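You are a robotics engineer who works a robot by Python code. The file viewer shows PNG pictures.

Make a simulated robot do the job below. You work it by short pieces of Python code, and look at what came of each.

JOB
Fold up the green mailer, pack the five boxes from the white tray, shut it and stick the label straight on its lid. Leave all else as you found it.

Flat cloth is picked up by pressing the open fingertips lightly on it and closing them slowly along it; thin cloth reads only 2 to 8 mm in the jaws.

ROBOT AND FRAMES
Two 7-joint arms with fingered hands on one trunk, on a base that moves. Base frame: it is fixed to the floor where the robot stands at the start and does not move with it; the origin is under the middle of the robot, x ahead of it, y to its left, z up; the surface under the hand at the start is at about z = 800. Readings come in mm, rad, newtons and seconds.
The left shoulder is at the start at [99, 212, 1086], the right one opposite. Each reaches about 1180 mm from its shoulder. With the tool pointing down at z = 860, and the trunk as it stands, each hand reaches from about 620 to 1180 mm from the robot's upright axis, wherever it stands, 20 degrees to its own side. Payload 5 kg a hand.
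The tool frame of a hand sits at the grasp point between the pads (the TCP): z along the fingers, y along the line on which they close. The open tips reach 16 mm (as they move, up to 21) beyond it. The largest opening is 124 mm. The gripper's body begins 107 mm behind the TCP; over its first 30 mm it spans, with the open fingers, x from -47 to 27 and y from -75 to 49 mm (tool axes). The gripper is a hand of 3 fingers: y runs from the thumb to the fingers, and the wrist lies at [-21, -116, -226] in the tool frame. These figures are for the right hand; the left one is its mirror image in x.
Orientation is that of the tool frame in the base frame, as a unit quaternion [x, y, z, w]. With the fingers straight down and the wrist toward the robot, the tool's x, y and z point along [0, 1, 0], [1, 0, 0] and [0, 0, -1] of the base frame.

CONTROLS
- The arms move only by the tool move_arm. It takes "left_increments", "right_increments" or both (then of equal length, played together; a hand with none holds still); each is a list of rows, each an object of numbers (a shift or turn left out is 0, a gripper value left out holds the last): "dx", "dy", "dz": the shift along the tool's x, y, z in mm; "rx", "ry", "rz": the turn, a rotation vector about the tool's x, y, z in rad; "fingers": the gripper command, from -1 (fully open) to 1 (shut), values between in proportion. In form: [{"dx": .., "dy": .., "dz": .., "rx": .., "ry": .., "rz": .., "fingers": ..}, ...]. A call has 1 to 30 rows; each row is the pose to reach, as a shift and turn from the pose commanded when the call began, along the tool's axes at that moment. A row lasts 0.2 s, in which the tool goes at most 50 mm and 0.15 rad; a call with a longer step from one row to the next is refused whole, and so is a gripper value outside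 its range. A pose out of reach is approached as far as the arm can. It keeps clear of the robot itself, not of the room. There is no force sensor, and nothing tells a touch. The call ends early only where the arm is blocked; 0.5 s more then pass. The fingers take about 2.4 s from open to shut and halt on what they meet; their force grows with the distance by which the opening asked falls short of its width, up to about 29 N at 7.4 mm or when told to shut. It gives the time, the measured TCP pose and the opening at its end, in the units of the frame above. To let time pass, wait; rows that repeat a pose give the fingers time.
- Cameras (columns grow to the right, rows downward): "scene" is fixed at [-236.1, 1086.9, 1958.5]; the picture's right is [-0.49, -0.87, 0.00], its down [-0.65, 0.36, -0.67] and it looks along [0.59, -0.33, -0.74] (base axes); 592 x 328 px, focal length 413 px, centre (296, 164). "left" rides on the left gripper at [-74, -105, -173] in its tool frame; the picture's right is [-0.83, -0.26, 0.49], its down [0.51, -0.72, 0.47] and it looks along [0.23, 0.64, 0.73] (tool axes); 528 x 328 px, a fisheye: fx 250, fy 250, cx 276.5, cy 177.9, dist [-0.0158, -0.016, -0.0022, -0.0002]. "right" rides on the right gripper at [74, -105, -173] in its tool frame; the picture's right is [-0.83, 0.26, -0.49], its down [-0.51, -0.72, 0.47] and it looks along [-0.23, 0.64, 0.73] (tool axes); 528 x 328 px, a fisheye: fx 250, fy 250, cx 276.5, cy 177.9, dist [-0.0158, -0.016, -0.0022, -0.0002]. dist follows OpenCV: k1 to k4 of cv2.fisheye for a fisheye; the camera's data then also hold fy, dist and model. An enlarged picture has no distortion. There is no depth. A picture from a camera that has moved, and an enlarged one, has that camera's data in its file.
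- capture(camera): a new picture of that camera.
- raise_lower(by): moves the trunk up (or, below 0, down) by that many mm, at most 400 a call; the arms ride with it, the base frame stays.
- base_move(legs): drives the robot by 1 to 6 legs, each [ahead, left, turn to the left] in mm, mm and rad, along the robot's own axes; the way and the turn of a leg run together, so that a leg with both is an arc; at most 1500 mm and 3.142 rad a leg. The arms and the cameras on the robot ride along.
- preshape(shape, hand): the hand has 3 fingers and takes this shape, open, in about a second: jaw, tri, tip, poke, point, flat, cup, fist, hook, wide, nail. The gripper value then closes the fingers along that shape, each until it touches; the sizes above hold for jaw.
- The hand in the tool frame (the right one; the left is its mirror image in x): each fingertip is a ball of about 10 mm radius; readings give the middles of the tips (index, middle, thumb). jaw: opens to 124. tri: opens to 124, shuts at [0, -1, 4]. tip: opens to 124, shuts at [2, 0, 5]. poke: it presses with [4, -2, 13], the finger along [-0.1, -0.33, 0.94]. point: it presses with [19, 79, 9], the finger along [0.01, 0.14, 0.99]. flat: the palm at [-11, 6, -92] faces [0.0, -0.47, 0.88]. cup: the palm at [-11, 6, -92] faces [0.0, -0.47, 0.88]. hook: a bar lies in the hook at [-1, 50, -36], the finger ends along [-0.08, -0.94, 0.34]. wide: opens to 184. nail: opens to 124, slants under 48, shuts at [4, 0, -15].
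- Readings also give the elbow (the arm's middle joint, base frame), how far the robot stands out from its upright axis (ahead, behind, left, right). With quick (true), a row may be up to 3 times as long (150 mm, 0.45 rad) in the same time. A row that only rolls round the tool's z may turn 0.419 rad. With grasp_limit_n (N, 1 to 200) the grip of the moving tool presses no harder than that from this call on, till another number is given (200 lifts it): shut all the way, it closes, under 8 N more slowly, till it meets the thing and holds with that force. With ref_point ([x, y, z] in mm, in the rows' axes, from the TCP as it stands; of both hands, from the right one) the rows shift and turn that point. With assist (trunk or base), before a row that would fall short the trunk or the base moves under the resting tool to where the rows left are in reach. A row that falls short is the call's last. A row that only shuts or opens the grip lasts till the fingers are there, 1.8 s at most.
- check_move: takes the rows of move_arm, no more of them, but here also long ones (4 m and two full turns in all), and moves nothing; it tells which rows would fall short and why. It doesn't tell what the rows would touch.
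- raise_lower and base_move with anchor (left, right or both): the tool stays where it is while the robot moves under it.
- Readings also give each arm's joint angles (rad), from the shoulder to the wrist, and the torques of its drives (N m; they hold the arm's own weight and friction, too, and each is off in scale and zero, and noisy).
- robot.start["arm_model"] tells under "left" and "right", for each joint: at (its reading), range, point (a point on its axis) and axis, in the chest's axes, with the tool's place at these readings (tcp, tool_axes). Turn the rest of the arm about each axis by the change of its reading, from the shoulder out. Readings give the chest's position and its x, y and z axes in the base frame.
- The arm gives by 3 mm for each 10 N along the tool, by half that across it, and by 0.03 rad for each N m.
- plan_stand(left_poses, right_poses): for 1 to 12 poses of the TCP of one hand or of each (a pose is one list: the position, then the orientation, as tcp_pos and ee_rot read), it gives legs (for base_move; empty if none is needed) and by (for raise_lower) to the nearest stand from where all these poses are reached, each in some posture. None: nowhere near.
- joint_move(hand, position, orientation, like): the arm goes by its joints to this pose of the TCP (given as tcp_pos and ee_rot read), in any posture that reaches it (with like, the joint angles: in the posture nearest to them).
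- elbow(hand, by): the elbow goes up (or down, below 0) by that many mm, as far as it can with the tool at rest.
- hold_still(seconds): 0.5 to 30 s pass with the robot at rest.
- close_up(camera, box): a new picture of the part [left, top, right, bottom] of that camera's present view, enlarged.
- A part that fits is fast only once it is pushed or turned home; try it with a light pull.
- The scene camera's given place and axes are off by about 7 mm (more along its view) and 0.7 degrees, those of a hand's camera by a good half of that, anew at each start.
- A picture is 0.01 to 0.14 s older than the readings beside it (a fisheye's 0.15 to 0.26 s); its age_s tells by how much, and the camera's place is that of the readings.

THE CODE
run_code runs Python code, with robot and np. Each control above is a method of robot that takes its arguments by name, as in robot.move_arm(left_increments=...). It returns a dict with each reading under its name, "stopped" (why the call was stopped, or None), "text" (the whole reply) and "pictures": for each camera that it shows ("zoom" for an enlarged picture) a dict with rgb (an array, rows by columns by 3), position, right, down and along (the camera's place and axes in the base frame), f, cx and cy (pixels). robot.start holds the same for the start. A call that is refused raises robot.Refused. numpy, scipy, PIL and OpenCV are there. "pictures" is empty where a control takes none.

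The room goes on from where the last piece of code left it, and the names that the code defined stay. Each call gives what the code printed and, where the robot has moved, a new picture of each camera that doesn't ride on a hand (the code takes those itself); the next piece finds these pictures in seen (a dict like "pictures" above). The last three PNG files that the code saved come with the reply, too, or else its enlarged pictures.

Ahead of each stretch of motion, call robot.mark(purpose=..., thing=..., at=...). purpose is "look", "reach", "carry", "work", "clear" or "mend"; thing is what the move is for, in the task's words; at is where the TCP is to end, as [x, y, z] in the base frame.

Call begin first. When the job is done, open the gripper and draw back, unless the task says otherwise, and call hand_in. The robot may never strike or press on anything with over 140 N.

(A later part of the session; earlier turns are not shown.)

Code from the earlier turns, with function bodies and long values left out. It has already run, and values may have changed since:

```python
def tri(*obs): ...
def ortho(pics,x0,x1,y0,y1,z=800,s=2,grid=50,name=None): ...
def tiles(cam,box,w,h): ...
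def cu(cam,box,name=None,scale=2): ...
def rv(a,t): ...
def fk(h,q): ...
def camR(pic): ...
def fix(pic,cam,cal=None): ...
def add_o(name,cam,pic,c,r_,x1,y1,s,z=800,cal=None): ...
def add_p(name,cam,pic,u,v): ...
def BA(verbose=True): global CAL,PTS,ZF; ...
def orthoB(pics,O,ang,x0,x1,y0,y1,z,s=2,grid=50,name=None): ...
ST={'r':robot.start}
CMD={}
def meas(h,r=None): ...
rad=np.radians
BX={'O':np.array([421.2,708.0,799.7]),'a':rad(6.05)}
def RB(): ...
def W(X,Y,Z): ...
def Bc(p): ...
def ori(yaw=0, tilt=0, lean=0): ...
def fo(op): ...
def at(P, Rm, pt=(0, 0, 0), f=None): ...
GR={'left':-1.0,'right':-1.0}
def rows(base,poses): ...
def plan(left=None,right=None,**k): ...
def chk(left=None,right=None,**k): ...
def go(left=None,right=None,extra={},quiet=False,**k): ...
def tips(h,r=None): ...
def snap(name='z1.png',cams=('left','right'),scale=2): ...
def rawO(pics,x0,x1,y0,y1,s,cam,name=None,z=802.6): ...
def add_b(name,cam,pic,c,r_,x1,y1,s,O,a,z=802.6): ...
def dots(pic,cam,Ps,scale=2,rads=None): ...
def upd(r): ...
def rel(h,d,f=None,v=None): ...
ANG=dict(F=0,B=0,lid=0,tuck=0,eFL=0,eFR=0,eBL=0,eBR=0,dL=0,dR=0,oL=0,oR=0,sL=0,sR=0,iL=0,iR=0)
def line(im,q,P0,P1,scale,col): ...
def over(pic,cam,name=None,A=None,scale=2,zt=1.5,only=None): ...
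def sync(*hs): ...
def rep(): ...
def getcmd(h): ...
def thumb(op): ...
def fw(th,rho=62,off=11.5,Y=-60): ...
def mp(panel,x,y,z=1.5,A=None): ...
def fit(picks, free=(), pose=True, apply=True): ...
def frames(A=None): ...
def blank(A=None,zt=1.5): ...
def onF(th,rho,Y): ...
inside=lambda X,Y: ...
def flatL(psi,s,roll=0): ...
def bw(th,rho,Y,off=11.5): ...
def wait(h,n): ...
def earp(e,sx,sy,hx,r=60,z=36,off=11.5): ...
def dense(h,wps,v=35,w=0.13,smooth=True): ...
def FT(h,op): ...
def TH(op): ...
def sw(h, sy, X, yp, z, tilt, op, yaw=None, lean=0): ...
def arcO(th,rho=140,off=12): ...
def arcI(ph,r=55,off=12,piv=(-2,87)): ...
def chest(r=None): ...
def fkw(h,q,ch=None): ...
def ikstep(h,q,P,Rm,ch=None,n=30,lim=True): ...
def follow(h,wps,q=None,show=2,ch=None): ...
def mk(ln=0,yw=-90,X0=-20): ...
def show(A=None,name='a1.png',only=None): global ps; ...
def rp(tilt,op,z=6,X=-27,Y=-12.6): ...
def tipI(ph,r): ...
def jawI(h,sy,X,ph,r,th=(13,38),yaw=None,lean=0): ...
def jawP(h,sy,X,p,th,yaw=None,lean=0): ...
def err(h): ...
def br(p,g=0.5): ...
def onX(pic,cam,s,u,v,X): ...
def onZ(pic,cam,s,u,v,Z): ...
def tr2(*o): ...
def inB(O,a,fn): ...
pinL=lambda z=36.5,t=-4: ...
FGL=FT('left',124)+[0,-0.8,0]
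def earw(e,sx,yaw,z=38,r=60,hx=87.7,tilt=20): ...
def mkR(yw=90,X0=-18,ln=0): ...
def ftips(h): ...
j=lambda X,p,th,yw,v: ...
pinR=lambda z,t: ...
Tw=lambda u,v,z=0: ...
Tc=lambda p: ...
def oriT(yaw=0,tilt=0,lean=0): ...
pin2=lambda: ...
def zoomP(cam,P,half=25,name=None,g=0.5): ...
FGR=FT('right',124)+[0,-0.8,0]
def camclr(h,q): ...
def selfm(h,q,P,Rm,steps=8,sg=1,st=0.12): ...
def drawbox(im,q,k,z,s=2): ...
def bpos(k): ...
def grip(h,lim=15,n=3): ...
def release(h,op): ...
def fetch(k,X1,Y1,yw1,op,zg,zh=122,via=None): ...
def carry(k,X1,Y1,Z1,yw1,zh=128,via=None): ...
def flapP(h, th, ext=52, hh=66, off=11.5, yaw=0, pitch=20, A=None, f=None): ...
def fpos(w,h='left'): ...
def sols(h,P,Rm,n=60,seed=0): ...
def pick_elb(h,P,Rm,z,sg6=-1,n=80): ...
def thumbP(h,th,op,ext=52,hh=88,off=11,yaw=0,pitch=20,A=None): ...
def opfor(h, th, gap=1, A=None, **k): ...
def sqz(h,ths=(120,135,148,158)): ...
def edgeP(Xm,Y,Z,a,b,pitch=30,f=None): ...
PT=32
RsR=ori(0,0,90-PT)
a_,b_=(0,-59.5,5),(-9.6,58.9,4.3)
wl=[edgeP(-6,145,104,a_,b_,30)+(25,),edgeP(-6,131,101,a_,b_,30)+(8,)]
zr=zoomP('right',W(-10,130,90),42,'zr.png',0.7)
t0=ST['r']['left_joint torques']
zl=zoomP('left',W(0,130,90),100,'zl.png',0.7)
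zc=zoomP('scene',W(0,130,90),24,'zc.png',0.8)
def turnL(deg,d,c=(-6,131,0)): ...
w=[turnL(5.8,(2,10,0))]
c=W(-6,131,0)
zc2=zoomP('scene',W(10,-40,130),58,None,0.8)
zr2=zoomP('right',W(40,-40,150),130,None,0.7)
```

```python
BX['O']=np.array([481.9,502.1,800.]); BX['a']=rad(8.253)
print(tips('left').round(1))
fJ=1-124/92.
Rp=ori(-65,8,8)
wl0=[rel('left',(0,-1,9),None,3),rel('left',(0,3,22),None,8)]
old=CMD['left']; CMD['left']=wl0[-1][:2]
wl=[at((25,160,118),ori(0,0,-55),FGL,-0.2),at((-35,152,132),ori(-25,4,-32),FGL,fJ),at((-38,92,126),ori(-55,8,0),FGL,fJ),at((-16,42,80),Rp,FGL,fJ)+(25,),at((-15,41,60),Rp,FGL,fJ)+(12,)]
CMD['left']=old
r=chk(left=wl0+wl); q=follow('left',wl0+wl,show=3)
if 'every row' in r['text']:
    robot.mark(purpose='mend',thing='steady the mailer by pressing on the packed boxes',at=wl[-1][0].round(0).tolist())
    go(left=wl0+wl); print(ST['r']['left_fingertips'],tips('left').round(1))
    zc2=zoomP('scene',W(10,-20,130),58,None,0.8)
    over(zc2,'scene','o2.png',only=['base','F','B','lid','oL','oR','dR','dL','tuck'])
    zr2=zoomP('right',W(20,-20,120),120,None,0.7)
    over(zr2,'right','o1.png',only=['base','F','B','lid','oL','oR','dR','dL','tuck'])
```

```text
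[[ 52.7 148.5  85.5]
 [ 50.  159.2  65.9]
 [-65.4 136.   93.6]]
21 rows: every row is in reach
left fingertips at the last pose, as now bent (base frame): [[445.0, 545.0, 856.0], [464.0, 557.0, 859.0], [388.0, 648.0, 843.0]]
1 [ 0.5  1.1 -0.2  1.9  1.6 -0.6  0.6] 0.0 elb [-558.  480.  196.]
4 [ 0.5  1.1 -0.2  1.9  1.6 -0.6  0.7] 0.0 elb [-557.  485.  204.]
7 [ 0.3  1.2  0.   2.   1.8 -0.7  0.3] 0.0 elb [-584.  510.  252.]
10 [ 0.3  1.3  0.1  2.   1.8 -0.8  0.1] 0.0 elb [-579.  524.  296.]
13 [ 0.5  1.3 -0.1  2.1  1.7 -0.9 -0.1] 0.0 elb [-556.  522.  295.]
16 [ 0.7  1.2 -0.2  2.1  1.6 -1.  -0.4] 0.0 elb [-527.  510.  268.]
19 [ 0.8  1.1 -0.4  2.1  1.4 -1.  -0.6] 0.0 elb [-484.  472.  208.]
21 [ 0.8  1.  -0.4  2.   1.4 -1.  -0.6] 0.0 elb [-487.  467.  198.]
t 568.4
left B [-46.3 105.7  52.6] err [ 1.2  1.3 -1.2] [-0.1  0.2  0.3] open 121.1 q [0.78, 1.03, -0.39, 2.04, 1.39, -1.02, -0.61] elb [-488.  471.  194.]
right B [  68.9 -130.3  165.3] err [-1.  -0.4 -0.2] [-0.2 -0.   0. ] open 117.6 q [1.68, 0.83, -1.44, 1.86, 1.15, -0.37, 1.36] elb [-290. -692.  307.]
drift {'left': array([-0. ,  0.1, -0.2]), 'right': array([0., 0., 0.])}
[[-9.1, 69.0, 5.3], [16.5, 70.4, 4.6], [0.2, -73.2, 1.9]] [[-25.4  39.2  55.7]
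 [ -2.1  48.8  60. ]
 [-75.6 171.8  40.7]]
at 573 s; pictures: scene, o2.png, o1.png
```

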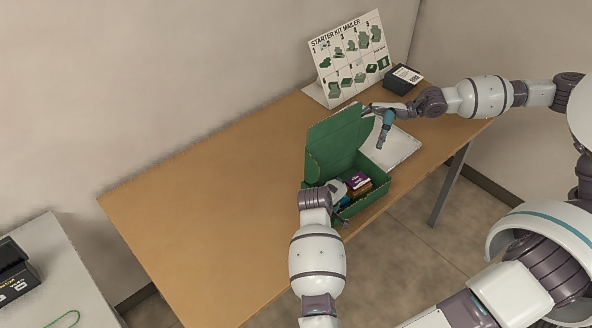

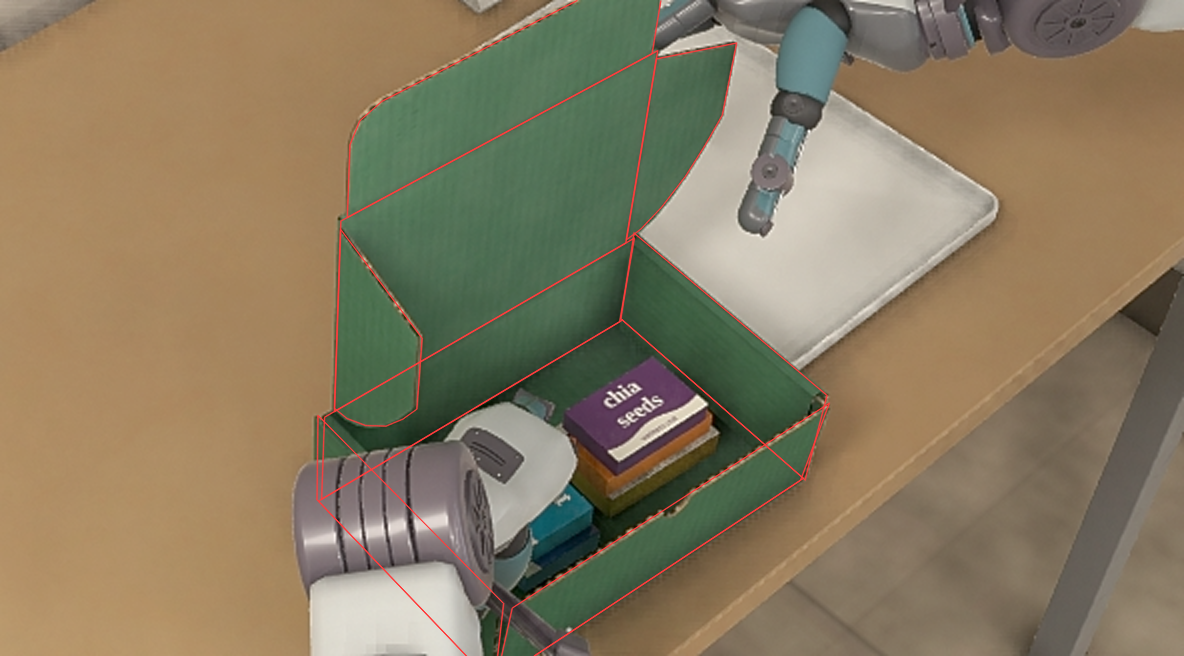

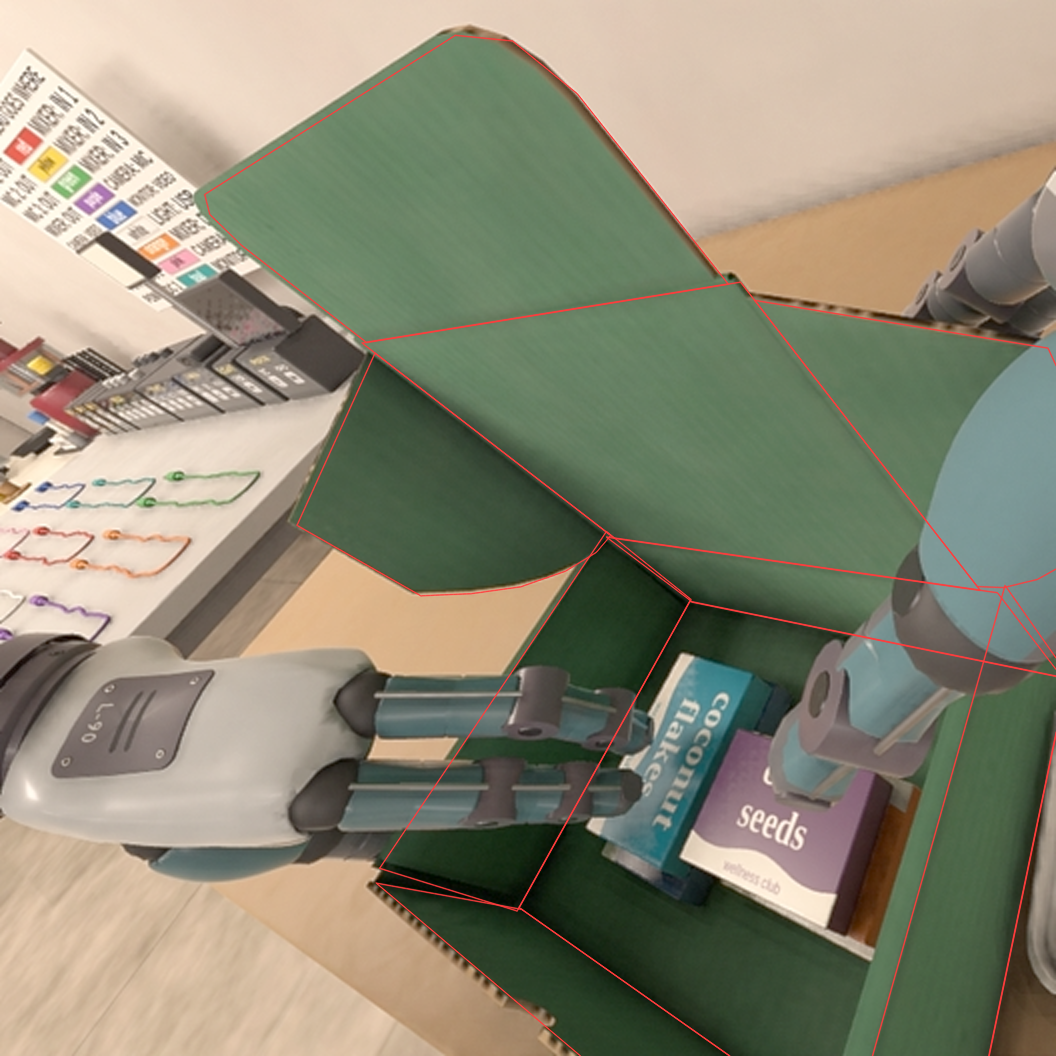

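```python
wl=[at((-16.5,44,31),ori(-65,6,8),FGL,fJ)+(6,)]
wr=[flapP('right',0,ext=54,hh=74,off=21,pitch=PT)+(14,)]
robot.mark(purpose='reach',thing='right dust flap of the mailer\'s lid',at=wr[-1][0].round(0).tolist())
t0=ST['r']['left_joint torques']
go(left=wl,right=wr); print(ST['r']['left_fingertips'],tips('left').round(1),np.round(np.array(ST['r']['left_joint torques'])-t0,1))
arcR=[flapP('right',t,ext=e,hh=72,off=o,pitch=PT,A={'B':91,'lid':l})+(10,) for t,e,l,o in [(1,53,0,11),(15,50,6,11),(28,49,10,12),(45,49,10,13),(62,50,7,14),(80,52,2,15),(92,53,-1,15),(104,54,-3,15)]]
if err('left')[2]>8:
    robot.mark(purpose='work',thing='fold the lid\'s right dust flap in',at=arcR[-1][0].round(0).tolist())
    go(right=arcR[:4]); print(tips('right').round(1),tips('left').round(1))
A={'dR':45,'lid':10}
zc2=zoomP('scene',W(10,-20,130),58,None,0.8)
over(zc2,'scene','o2.png',A=A,only=['base','F','B','lid','oL','oR','dR','dL','tuck'])
zr2=zoomP('right',W(20,-20,120),120,None,0.7)
over(zr2,'right','o1.png',A=A,only=['base','F','B','lid','oL','oR','dR','dL','tuck'])
```

```text
t 575.9
left B [-48.9 106.1  38. ] err [ 0.7 -1.4 10.9] [-2.4 -1.8  0. ] open 125.0 q [0.74, 1.03, -0.39, 2.04, 1.38, -0.97, -0.64] elb [-493.  467.  192.]
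right B [  32. -173.  163.] err [0.5 1.  0.5] [-0.2 -0.4  0.1] open 117.6 q [1.53, 0.95, -1.3, 2.01, 0.88, -0.44, 1.59] elb [-347. -731.  284.]
drift {'left': array([-0.2,  0.2, -0.4]), 'right': array([-0.1, -0.1, -0.1])}
[[-8.4, 72.2, 3.6], [15.4, 72.5, 4.4], [0.2, -73.2, 1.9]] [[-26.5  37.2  44.4]
 [ -4.9  47.   47.2]
 [-77.9 172.   24.9]] [-12.5  -0.8 -10.8  -5.2  -1.7  -3.6  -0.3]
t 580.4
left B [-49.1 104.9  38.2] err [ 0.3 -2.3 10.8] [-2.3 -1.9 -0.1] open 124.9 q [0.74, 1.03, -0.39, 2.04, 1.38, -0.97, -0.64] elb [-495.  465.  189.]
right B [ -25.4 -163.3  154.2] err [ 5.9 -1.8  0.2] [-0.1 -0.4 -0. ] open 115.7 q [1.41, 0.98, -1.23, 2.15, 0.7, -0.51, 1.73] elb [-375. -738.  265.]
drift {'left': array([ 0.2, -0.3,  0.3]), 'right': array([-4.5,  2.2, -0.1])}
[[  47.5 -156.5  159.8]
 [  46.4 -167.4  139.3]
 [ -97.8 -161.7  152. ]] [[-27.4  34.8  45.3]
 [ -4.5  46.7  47.5]
 [-78.  171.   25.2]]
at 585 s; pictures: scene, o2.png, o1.png
```

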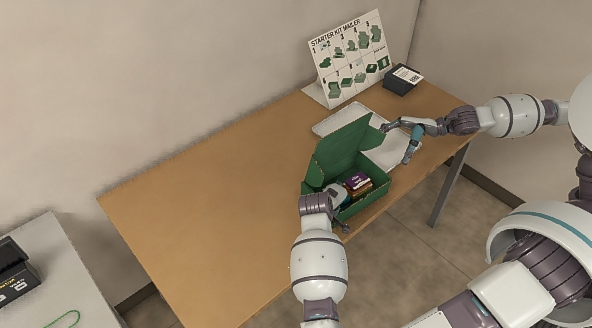

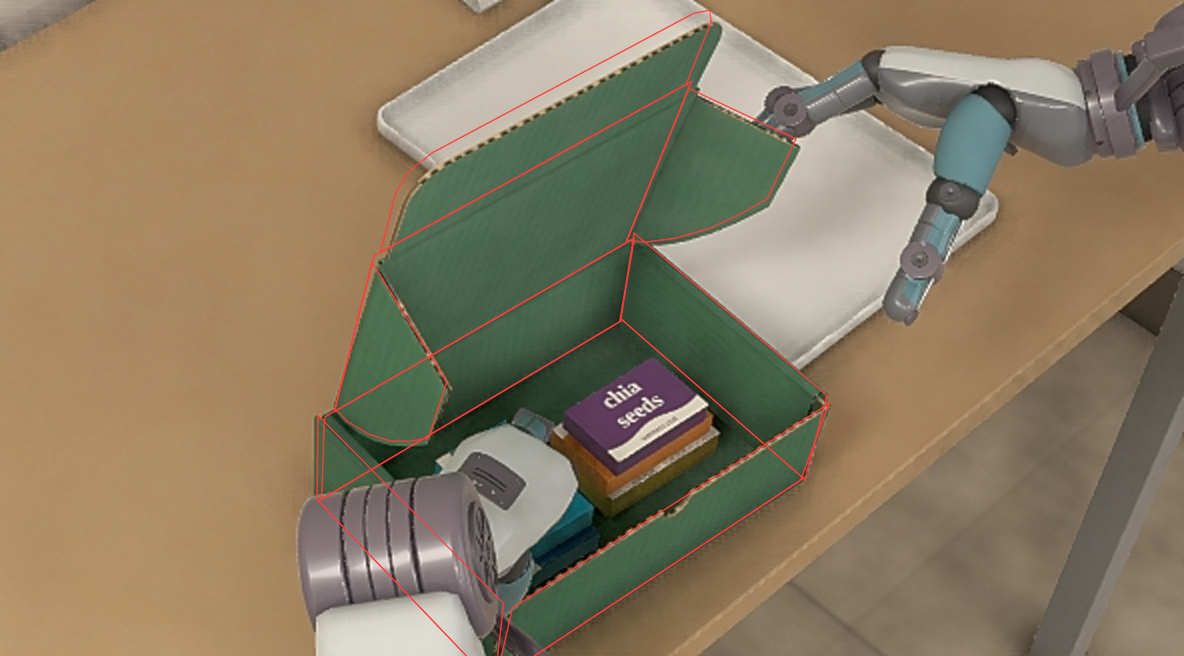

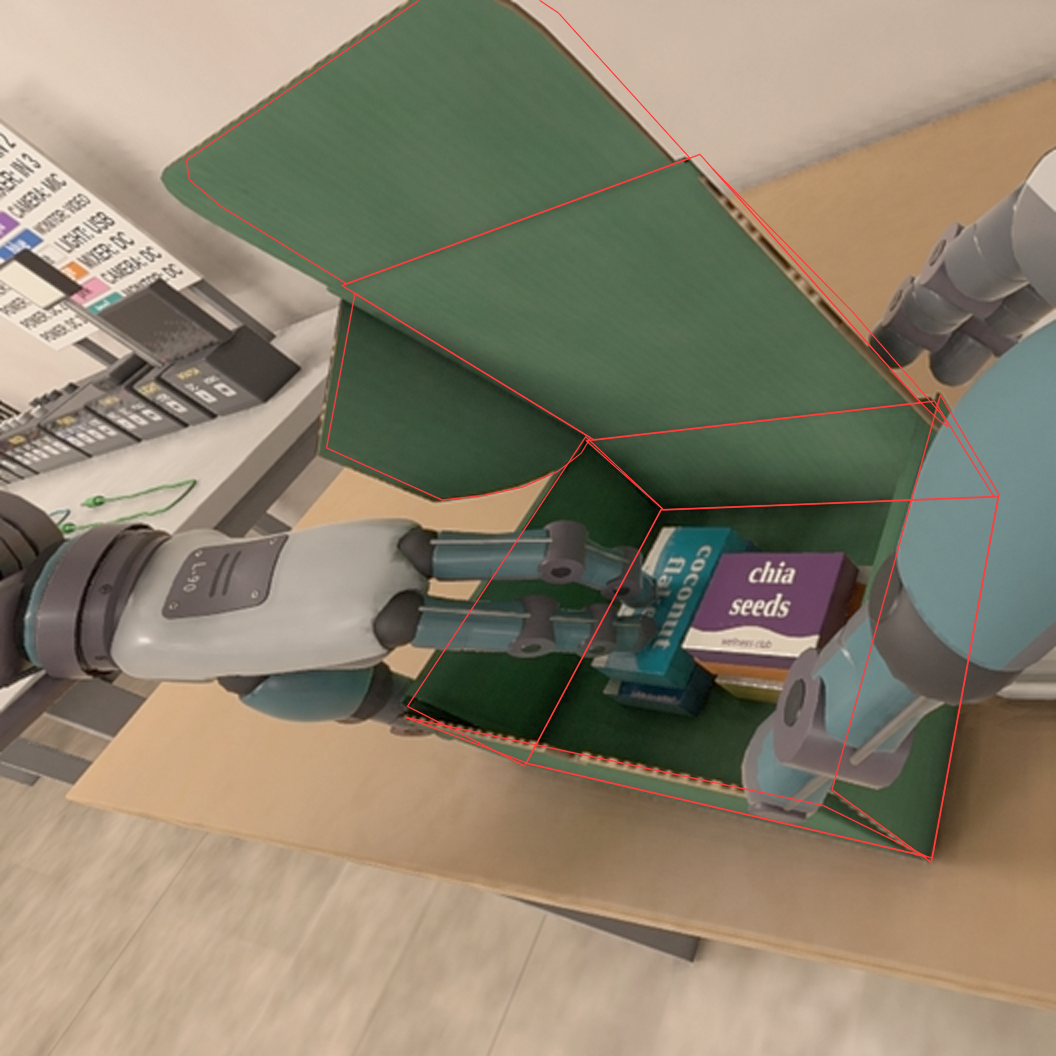

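```python
CMD['right']=arcR[3][:2]
P2=26; R2=ori(0,0,90-P2)
swR=[at((48,-153,162),RsR,FGR,-1)+(20,),at((110,-190,170),R2,FGR),at((170,-190,172),R2,FGR),thumbP('right',56,124,off=22,pitch=P2,A={'lid':0})+(20,)]
def sqz(h,ths=(120,135,148,157),pitch=20):
    return [thumbP(h,t,op,pitch=pitch)+(12,) for t,op in [(60,122),(76,104),(92,78),(107,56)]]+[thumbP(h,t,opfor(h,t,pitch=pitch),pitch=pitch)+(8,) for t in ths]
r=chk(right=arcR[4:]+swR+sqz('right',pitch=P2)); q=follow('right',arcR[4:]+swR+sqz('right',pitch=P2),show=3)
if 'every row' in r['text']:
    go(right=arcR[4:],quiet=True); print(tips('right').round(1))
    zc2=zoomP('scene',W(10,-20,130),58,None,0.8)
    over(zc2,'scene','o2.png',A={'dR':104,'lid':-1},only=['base','F','B','lid','oL','oR','dR','dL','tuck'])
    zr2=zoomP('right',W(40,-80,160),110,None,0.7)
    over(zr2,'right','o1.png',A={'dR':104,'lid':-1},only=['base','F','B','lid','oL','oR','dR','dL','tuck'])
```

```text
26 rows: every row is in reach
right fingertips at the last pose, as now bent (base frame): [[626.0, 454.0, 977.0], [636.0, 444.0, 955.0], [492.0, 428.0, 972.0]]
1 [ 1.4  1.  -1.2  2.2  0.7 -0.5  1.8] 0.0 elb [-378. -739.  260.]
4 [ 1.4  0.9 -1.2  2.2  0.6 -0.6  1.8] 0.0 elb [-364. -723.  244.]
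7 [ 1.6  1.  -1.5  2.1  1.1 -0.3  1.4] 0.0 elb [-354. -746.  320.]
10 [ 1.6  1.  -1.4  1.9  1.1 -0.3  1.5] 0.0 elb [-341. -734.  309.]
13 [ 1.7  0.8 -1.5  1.8  1.2 -0.2  1.4] 0.0 elb [-295. -697.  313.]
16 [ 1.6  0.8 -1.4  1.8  1.  -0.3  1.5] 0.0 elb [-304. -695.  284.]
19 [ 1.5  0.8 -1.3  1.9  0.9 -0.4  1.6] 0.0 elb [-310. -691.  266.]
22 [ 1.5  0.8 -1.2  1.9  0.8 -0.4  1.7] 0.0 elb [-309. -681.  249.]
25 [ 1.5  0.7 -1.2  1.9  0.8 -0.5  1.7] 0.0 elb [-296. -663.  239.]
26 [ 1.5  0.7 -1.2  1.9  0.8 -0.5  1.7] 0.0 elb [-291. -657.  237.]
[[  18.4 -113.8  167.7]
 [  28.8 -126.5  146.9]
 [-115.8 -120.6  163.2]]
at 592 s; pictures: scene, o2.png, o1.png
```

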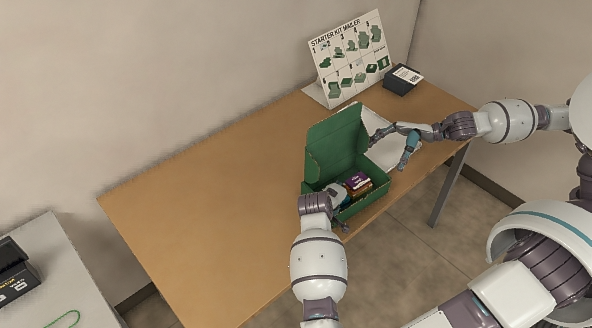

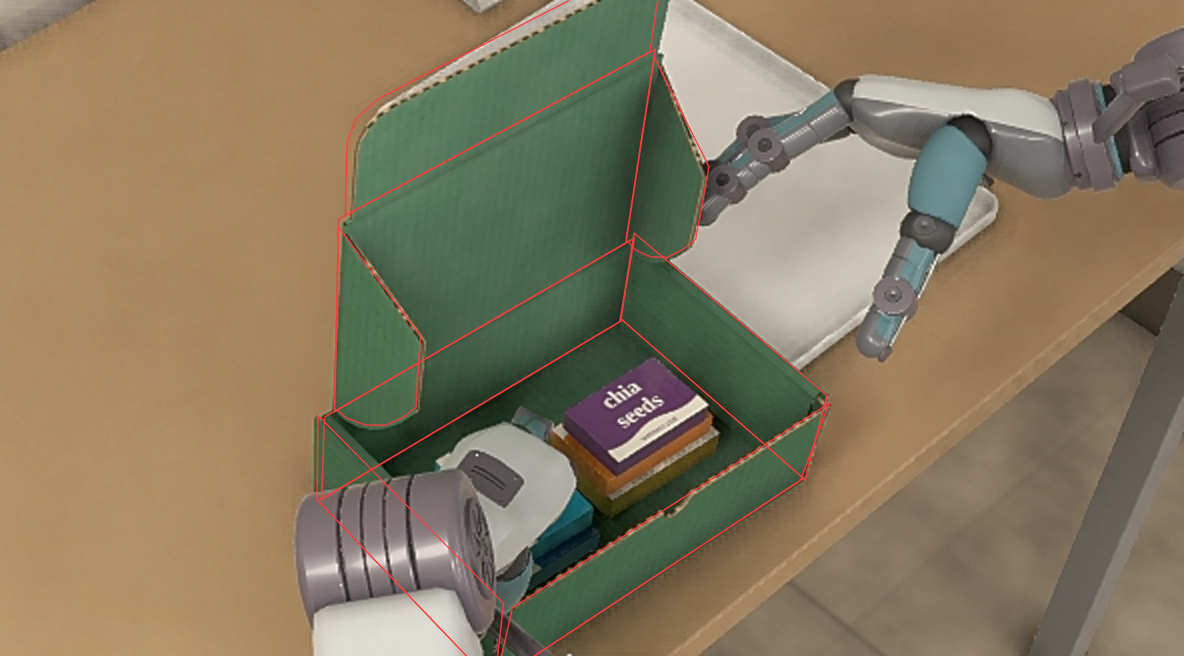

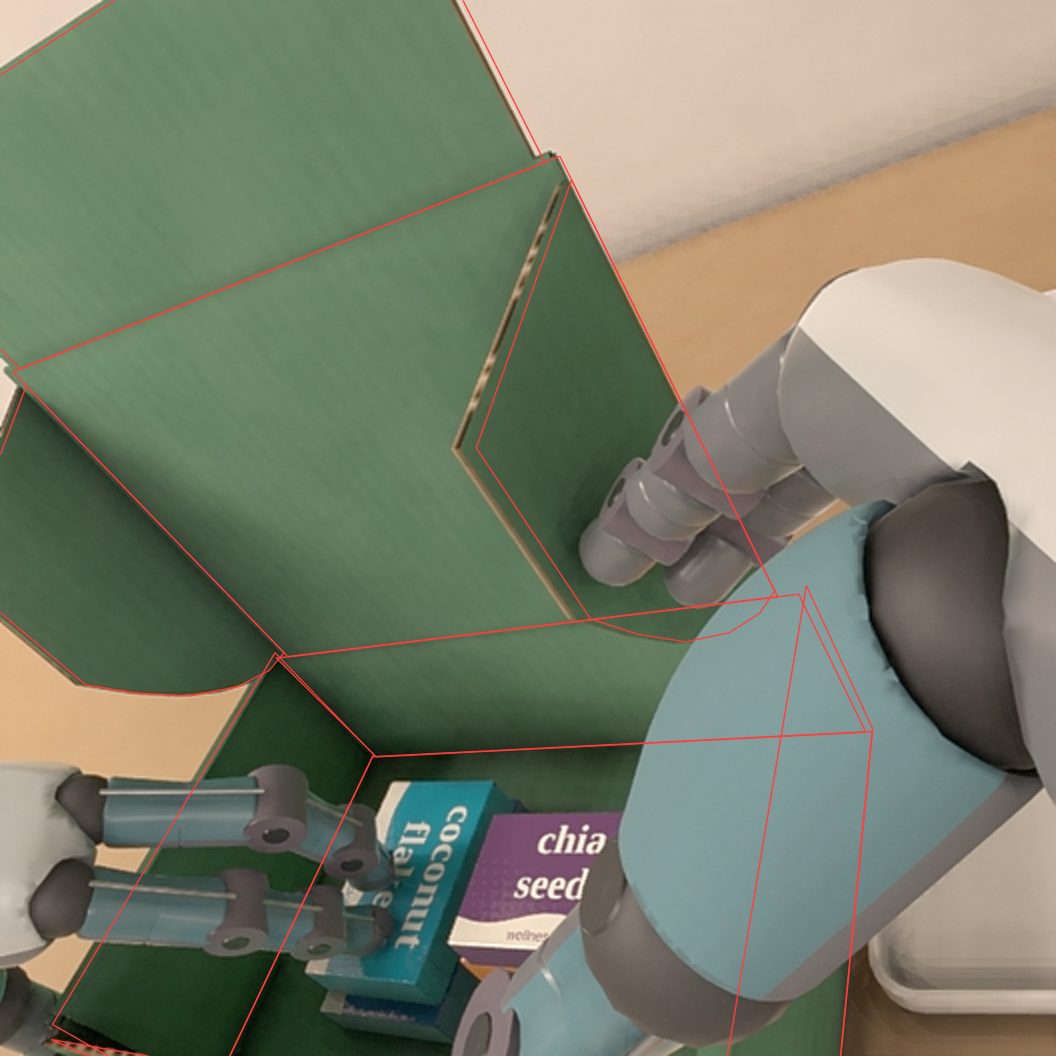

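```python
ANG['lid']=0
sq=sqz('right',pitch=P2)
go(right=swR+sq+[(sq[-1][0]+[0,0,0.01],sq[-1][1],None,0.005)],quiet=True); print(tips('right').round(1),ST['r']['right_opening'],ftips('right').round(1))
zc2=zoomP('scene',W(60,-60,170),40,'zc.png',0.8)
zr2=zoomP('right',W(70,-80,200),100,'zr.png',0.7)
```

```text
[[ 90.3 -70.5 178.4]
 [ 92.7 -80.5 156.8]
 [ 46.3 -74.  170.7]] 30.7 [[ 88.  -69.5 178. ]
 [ 90.6 -79.9 157. ]
 [ 48.9 -74.9 171. ]]
at 600 s; pictures: scene, zc.png, zr.png
```

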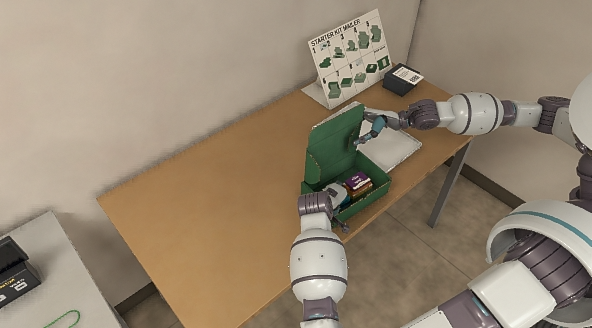

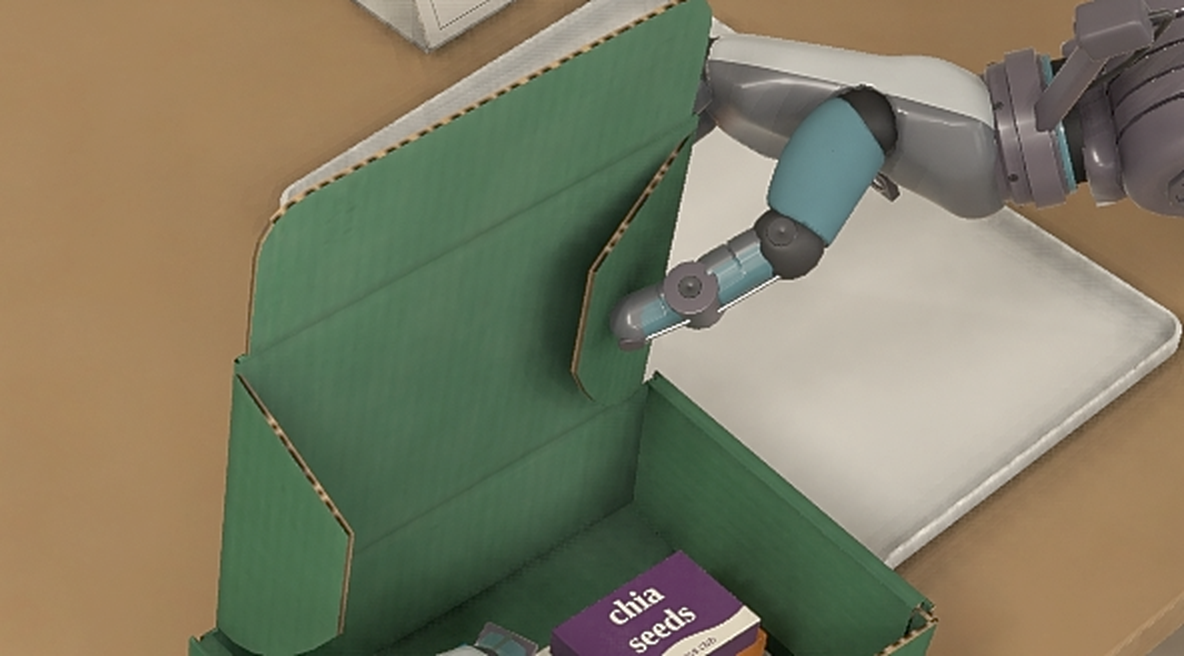

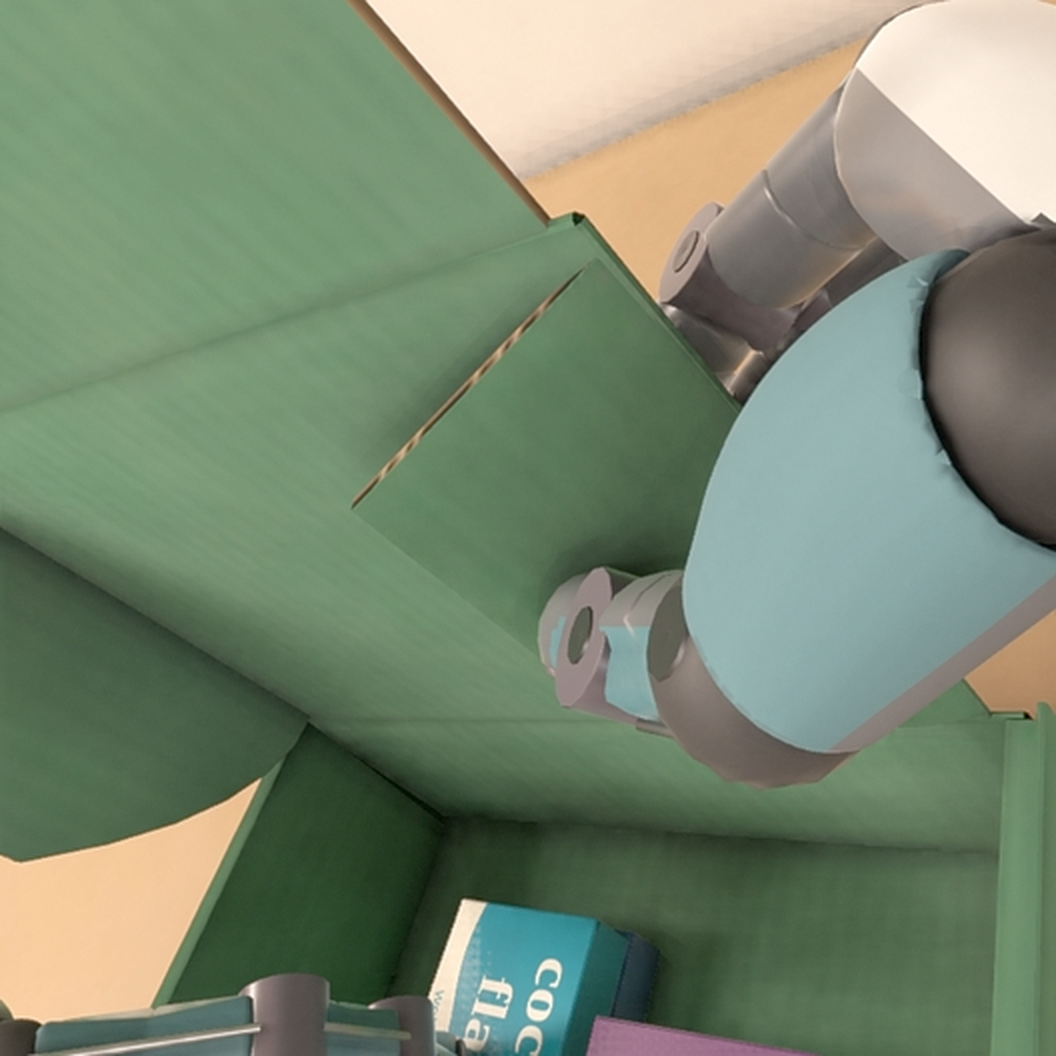

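```python
pk=[(zr2,'right',2,353,506,'dR',298,-190,1),(zr2,'right',2,578,219,'lid',330.5,-118,1.5),(zr2,'right',2,308,722,'lid',166,118,3),(zr2,'right',2,20,861,'dL',237.5,190,1.5),(zr2,'right',2,442,818,'base',83,120,3),
(zc2,'scene',2,238,360,'lid',330.5,118,1.5),(zc2,'scene',2,697,117,'lid',330.5,-118,1.5),(zc2,'scene',2,593,272,'dR',298,-190,1.5),(zc2,'scene',2,575,371,'dR',237.5,-190,1.5),(zc2,'scene',2,351,533,'dL',298,190,1.5),(zc2,'scene',2,936,618,'F',-165.5,-125.5,1.5)]
ANG['dR']=155
fit(pk,free=('lid','dL','dR'),apply=False); print(GR, 62*(1-GR['right']))
```

```text
shift [-1.2  0.9  0. ] {'lid': 1.1, 'dL': 91.0, 'dR': 163.4} res [2.8 1.5 2.5 1.1 3.6 1.8 2.  1.4 1.  0.6 0.6]
{'left': -0.34782608695652173, 'right': 0.6459296729359805} 21.952360277969213
at 600 s; pictures: none, as the robot has not moved
```

```python
BX['O']=W(-0.6,0.5,0); ANG.update(dR=91,lid=0)
def tuckP(tau,tilt,s=57,Y=-55,f=None,A=None):
    T=frames({**(A or {}),'tuck':tau})['tuck']; P=(T@np.array([330.5+s,Y,1.5,1]))[:3]
    return at(P,ori(0,tilt),(-2,0,4),f)
w=[thumbP('right',135,62,pitch=P2)+(14,),thumbP('right',108,92,pitch=P2)+(16,),thumbP('right',88,118,off=24,pitch=P2)+(22,),at((86,-190,235),ori(0,3,48),(0,0,0),fo(100)),at((84,-145,300),ori(0,8,20),(0,0,0),fo(70)),tuckP(0,12,f=fo(44))]
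fold=[tuckP(t,tl,f=1)+(9,) for t,tl in [(3,20),(12,34),(24,46),(40,59),(58,70),(76,79),(92,86),(107,92)]]
r=chk(right=w+fold); q=follow('right',w+fold,show=3)
if 'every row' in r['text']:
    robot.mark(purpose='reach',thing='tuck flap of the mailer\'s lid',at=w[-1][0].round(0).tolist())
    go(right=w); print(tips('right').round(1))
    zc2=zoomP('scene',W(40,-20,200),62,None,0.8)
    over(zc2,'scene','o2.png',only=['base','F','B','lid','oL','oR','dR','dL','tuck'])
    Rr=robot.capture(camera='right')['pictures']['right']
    over(Rr,'right','o1.png',only=['F','B','lid','oL','oR','dR','dL','tuck'])
```

```text
37 rows: every row is in reach
right fingertips at the last pose, as now bent (base frame): [[513.0, 463.0, 1044.0], [516.0, 439.0, 1045.0], [514.0, 454.0, 1010.0]]
1 [ 1.5  0.7 -1.2  1.9  0.8 -0.5  1.7] 0.0 elb [-294. -657.  236.]
4 [ 1.5  0.8 -1.2  1.9  0.8 -0.4  1.6] 0.0 elb [-296. -664.  243.]
7 [ 1.5  0.8 -1.3  1.9  0.9 -0.4  1.6] 0.0 elb [-301. -676.  257.]
10 [ 1.6  0.8 -1.4  1.8  1.  -0.3  1.5] 0.0 elb [-303. -693.  284.]
13 [ 1.8  0.9 -1.4  2.   1.  -0.7  1.5] 0.0 elb [-302. -715.  358.]
16 [ 2.   0.7 -1.4  2.   0.9 -1.2  1.5] 0.0 elb [-235. -653.  422.]
19 [ 2.2  0.4 -1.5  1.9  0.8 -1.5  1.5] 0.0 elb [-161. -513.  483.]
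22 [ 2.2  0.4 -1.6  1.9  0.7 -1.5  1.5] 0.0 elb [-162. -513.  483.]
25 [ 2.2  0.4 -1.6  2.   0.5 -1.6  1.6] 0.0 elb [-162. -516.  478.]
28 [ 2.1  0.4 -1.8  2.1  0.  -1.7  1.8] 0.0 elb [-156. -502.  459.]
31 [ 2.1  0.3 -2.   2.1 -0.4 -1.9  1.9] 0.0 elb [-147. -473.  434.]
34 [ 2.   0.3 -2.1  2.  -0.7 -2.   1.9] 0.002 elb [-147. -460.  380.]
37 [ 1.9  0.3 -2.1  1.9 -1.  -2.   1.9] 0.0 elb [-157. -459.  321.]
t 604.1
left B [-46.1 105.2  38.7] err [ 2.8 -2.1 10.6] [-2.6 -1.3  0.2] open 122.2 q [0.75, 1.03, -0.39, 2.03, 1.38, -0.98, -0.64] elb [-492.  465.  193.]
right B [ 74.9 -50.6 312.3] err [-2.8  2.1  3.7] [-0.3 -0.3  0. ] open 49.6 q [2.18, 0.37, -1.55, 1.87, 0.85, -1.52, 1.49] elb [-159. -508.  492.]
drift {'left': array([-0.1,  0.6,  0.7]), 'right': array([0.1, 0.3, 0.3])}
[[107.9 -42.2 313.9]
 [107.  -66.3 313.5]
 [ 41.2 -50.5 301.8]]
at 604 s; pictures: scene, o2.png, o1.png
```

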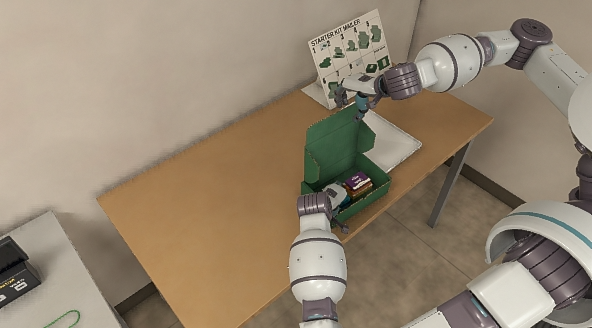

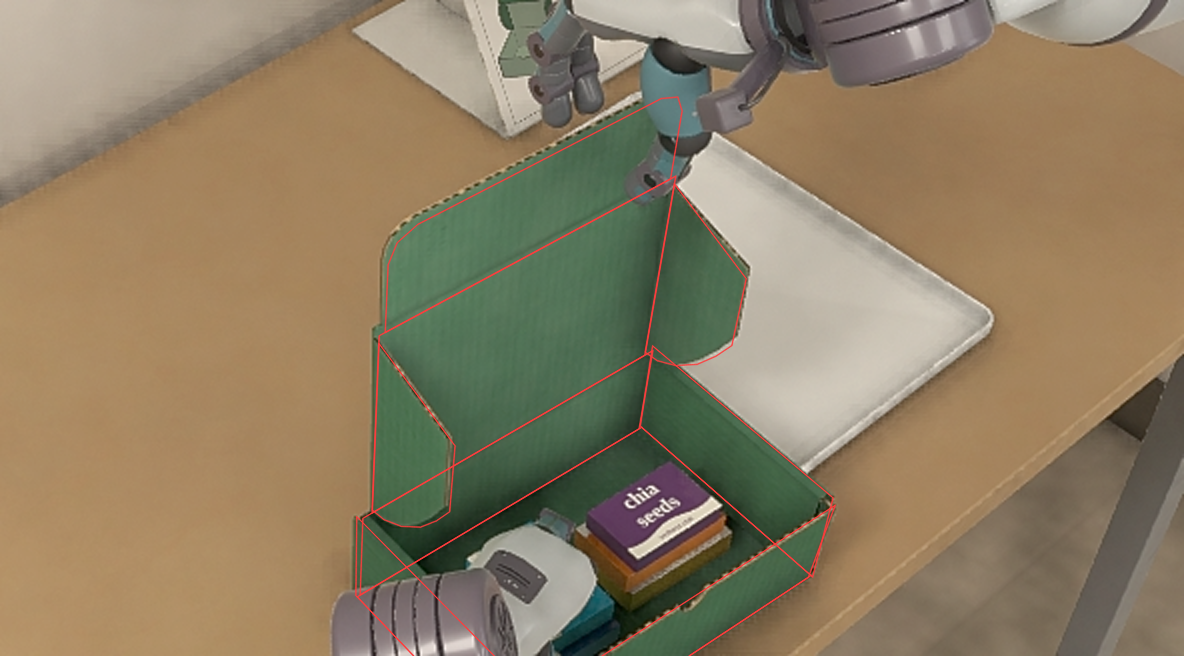

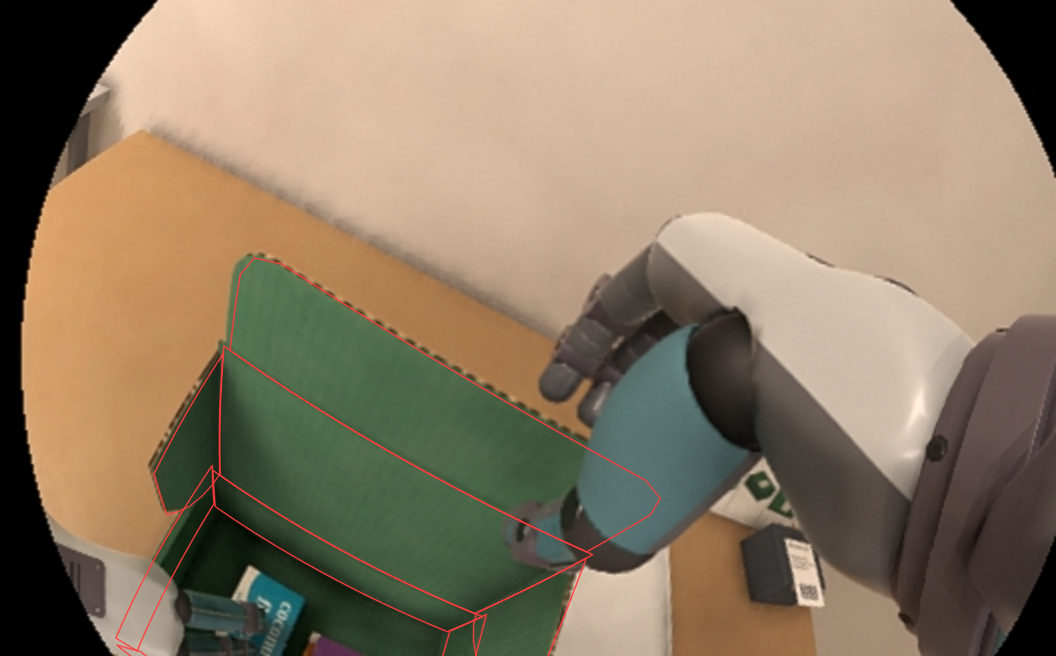

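```python
LB1=cu('right',[360,245,430,315],'lb1.png',2)
def tuckP(tau,tilt,s=55,Y=-55,f=None,A=None,lam=0):
    T=frames({**(A or {}),'tuck':tau})['tuck']; P=(T@np.array([330.5+s,Y,1.5,1]))[:3]
    return at(P,ori(0,tilt)@rv([0,1,0],rad(lam)),(-2,0,4),f)
print((RB().T@tuckP(0,0,lam=25)[1])[:,2])
for lam in (15,28):
    fold=[tuckP(0,14,lam=lam,f=1)]+[tuckP(t,tl,f=1,lam=lam)+(9,) for t,tl in [(3,20),(12,34),(24,46),(40,58),(58,68),(76,77),(92,84),(107,90)]]
    print(lam); q=follow('right',fold,show=3)
```

```text
[ 0.   0.4 -0.9]
15
1 [ 2.1  0.4 -1.5  1.9  0.8 -1.5  1.5] 0.0 elb [-165. -522.  482.]
4 [ 2.1  0.5 -1.5  1.9  0.8 -1.4  1.6] 0.0 elb [-177. -556.  456.]
7 [ 2.   0.5 -1.6  2.1  0.4 -1.3  1.7] 0.0 elb [-185. -574.  430.]
10 [ 2.   0.5 -1.7  2.2 -0.1 -1.4  1.8] 0.0 elb [-187. -574.  390.]
13 [ 1.9  0.5 -1.8  2.2 -0.6 -1.5  1.9] 0.0 elb [-189. -566.  351.]
16 [ 1.8  0.5 -1.9  2.1 -0.9 -1.6  1.9] 0.0 elb [-190. -553.  321.]
19 [ 1.8  0.4 -2.   1.9 -1.1 -1.7  2. ] 0.0 elb [-189. -537.  297.]
28
1 [ 2.1  0.4 -1.5  1.9  0.8 -1.4  1.5] 0.0 elb [-168. -532.  475.]
4 [ 2.   0.6 -1.4  2.   0.7 -1.2  1.6] 0.0 elb [-193. -590.  424.]
7 [ 1.9  0.6 -1.5  2.1  0.3 -1.1  1.8] 0.0 elb [-211. -613.  379.]
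10 [ 1.8  0.6 -1.5  2.2 -0.2 -1.1  1.8] 0.0 elb [-228. -619.  320.]
13 [ 1.6  0.6 -1.6  2.2 -0.7 -1.1  1.9] 0.0 elb [-246. -619.  270.]
16 [ 1.6  0.6 -1.6  2.1 -1.1 -1.2  2. ] 0.0 elb [-259. -613.  237.]
19 [ 1.5  0.6 -1.7  1.9 -1.4 -1.2  2.1] 0.0 elb [-261. -600.  216.]
at 604 s; pictures: lb1.png
```

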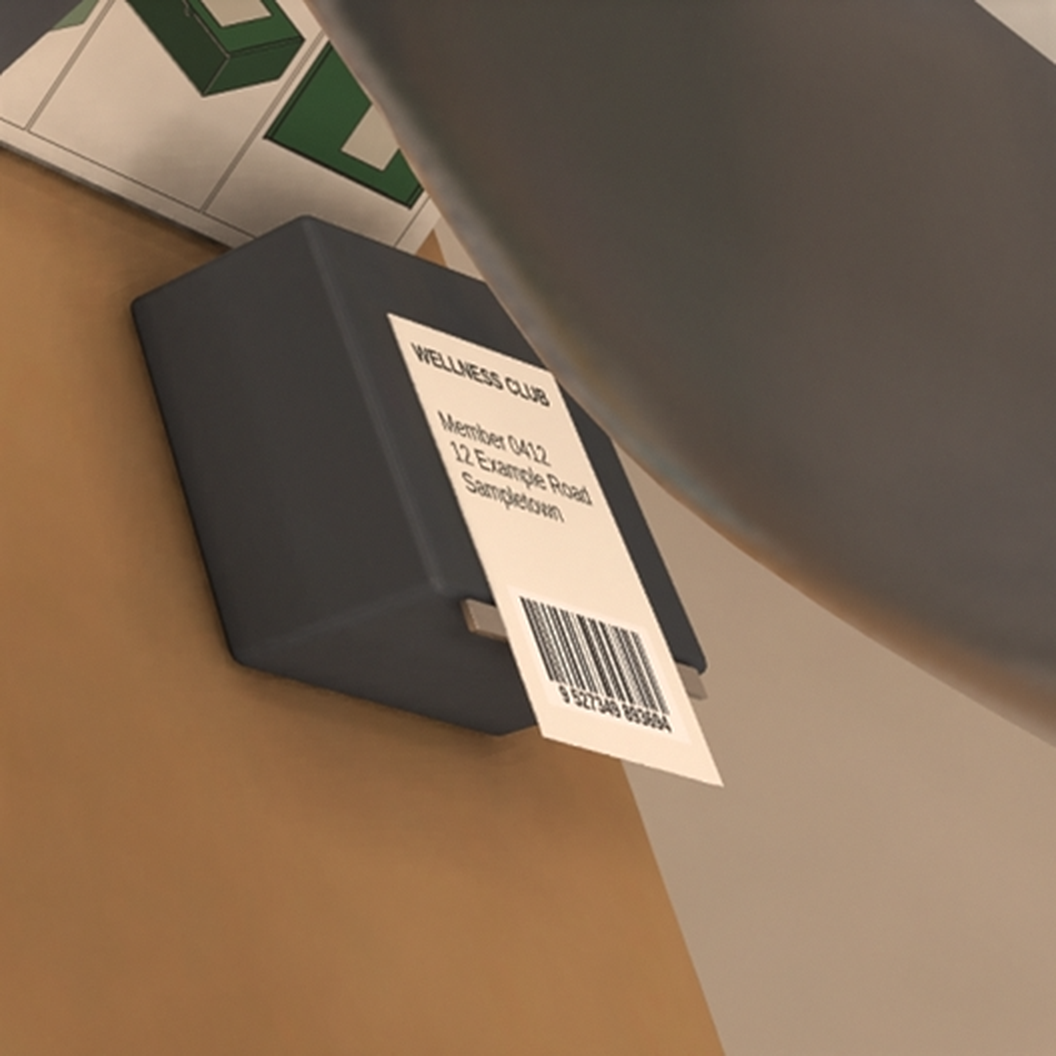

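```python
LAM=15
robot.mark(purpose='work',thing='fold the lid\'s tuck flap in',at=tuckP(107,90,lam=LAM)[0].round(0).tolist())
w=tuckP(0,14,s=53,lam=LAM,f=fo(12),A={'lid':-0.7})
go(right=[w],extra={'grasp_limit_n':200},quiet=True)
r=upd(robot.move_arm(right_increments=[{'fingers':1}]*2)); GR['right']=1
print(r['right_opening'],tips('right').round(1))
fold=[tuckP(t,tl,s=53,f=1,lam=LAM)+(9,) for t,tl in [(4,22),(12,34),(24,46),(40,58),(58,68),(76,77),(92,84),(107,90)]]
go(right=fold[:4]); print(tips('right').round(1))
zc2=zoomP('scene',W(40,-20,200),62,None,0.8)
over(zc2,'scene','o2.png',A={'tuck':40},only=['base','F','B','lid','oL','oR','dR','dL','tuck'])
Rr=robot.capture(camera='right')['pictures']['right']
over(Rr,'right','o1.png',A={'tuck':40},only=['F','B','lid','oL','oR','dR','dL','tuck'])
```

```text
1.8 [[ 86.7 -46.9 302.4]
 [ 87.6 -65.4 298.8]
 [ 70.3 -50.8 300.2]]
t 608.9
left B [-48.3 105.3  39. ] err [ 0.6 -2.2 11.3] [-2.4 -1.4  0.3] open 122.7 q [0.75, 1.03, -0.39, 2.04, 1.38, -0.98, -0.63] elb [-494.  467.  191.]
right B [ 38.2 -54.3 294. ] err [-2.5 -0.9  4.4] [-0.1  0.   0.2] open 2.0 q [1.93, 0.52, -1.75, 2.2, -0.34, -1.48, 1.84] elb [-185. -570.  373.]
drift {'left': array([-0.1,  0.1, -0.4]), 'right': array([-0.3,  0.8, -0.1])}
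[[ 45.8 -45.3 301.1]
 [ 49.1 -67.6 296. ]
 [ 35.1 -52.6 286.2]]
at 609 s; pictures: scene, o2.png, o1.png
```

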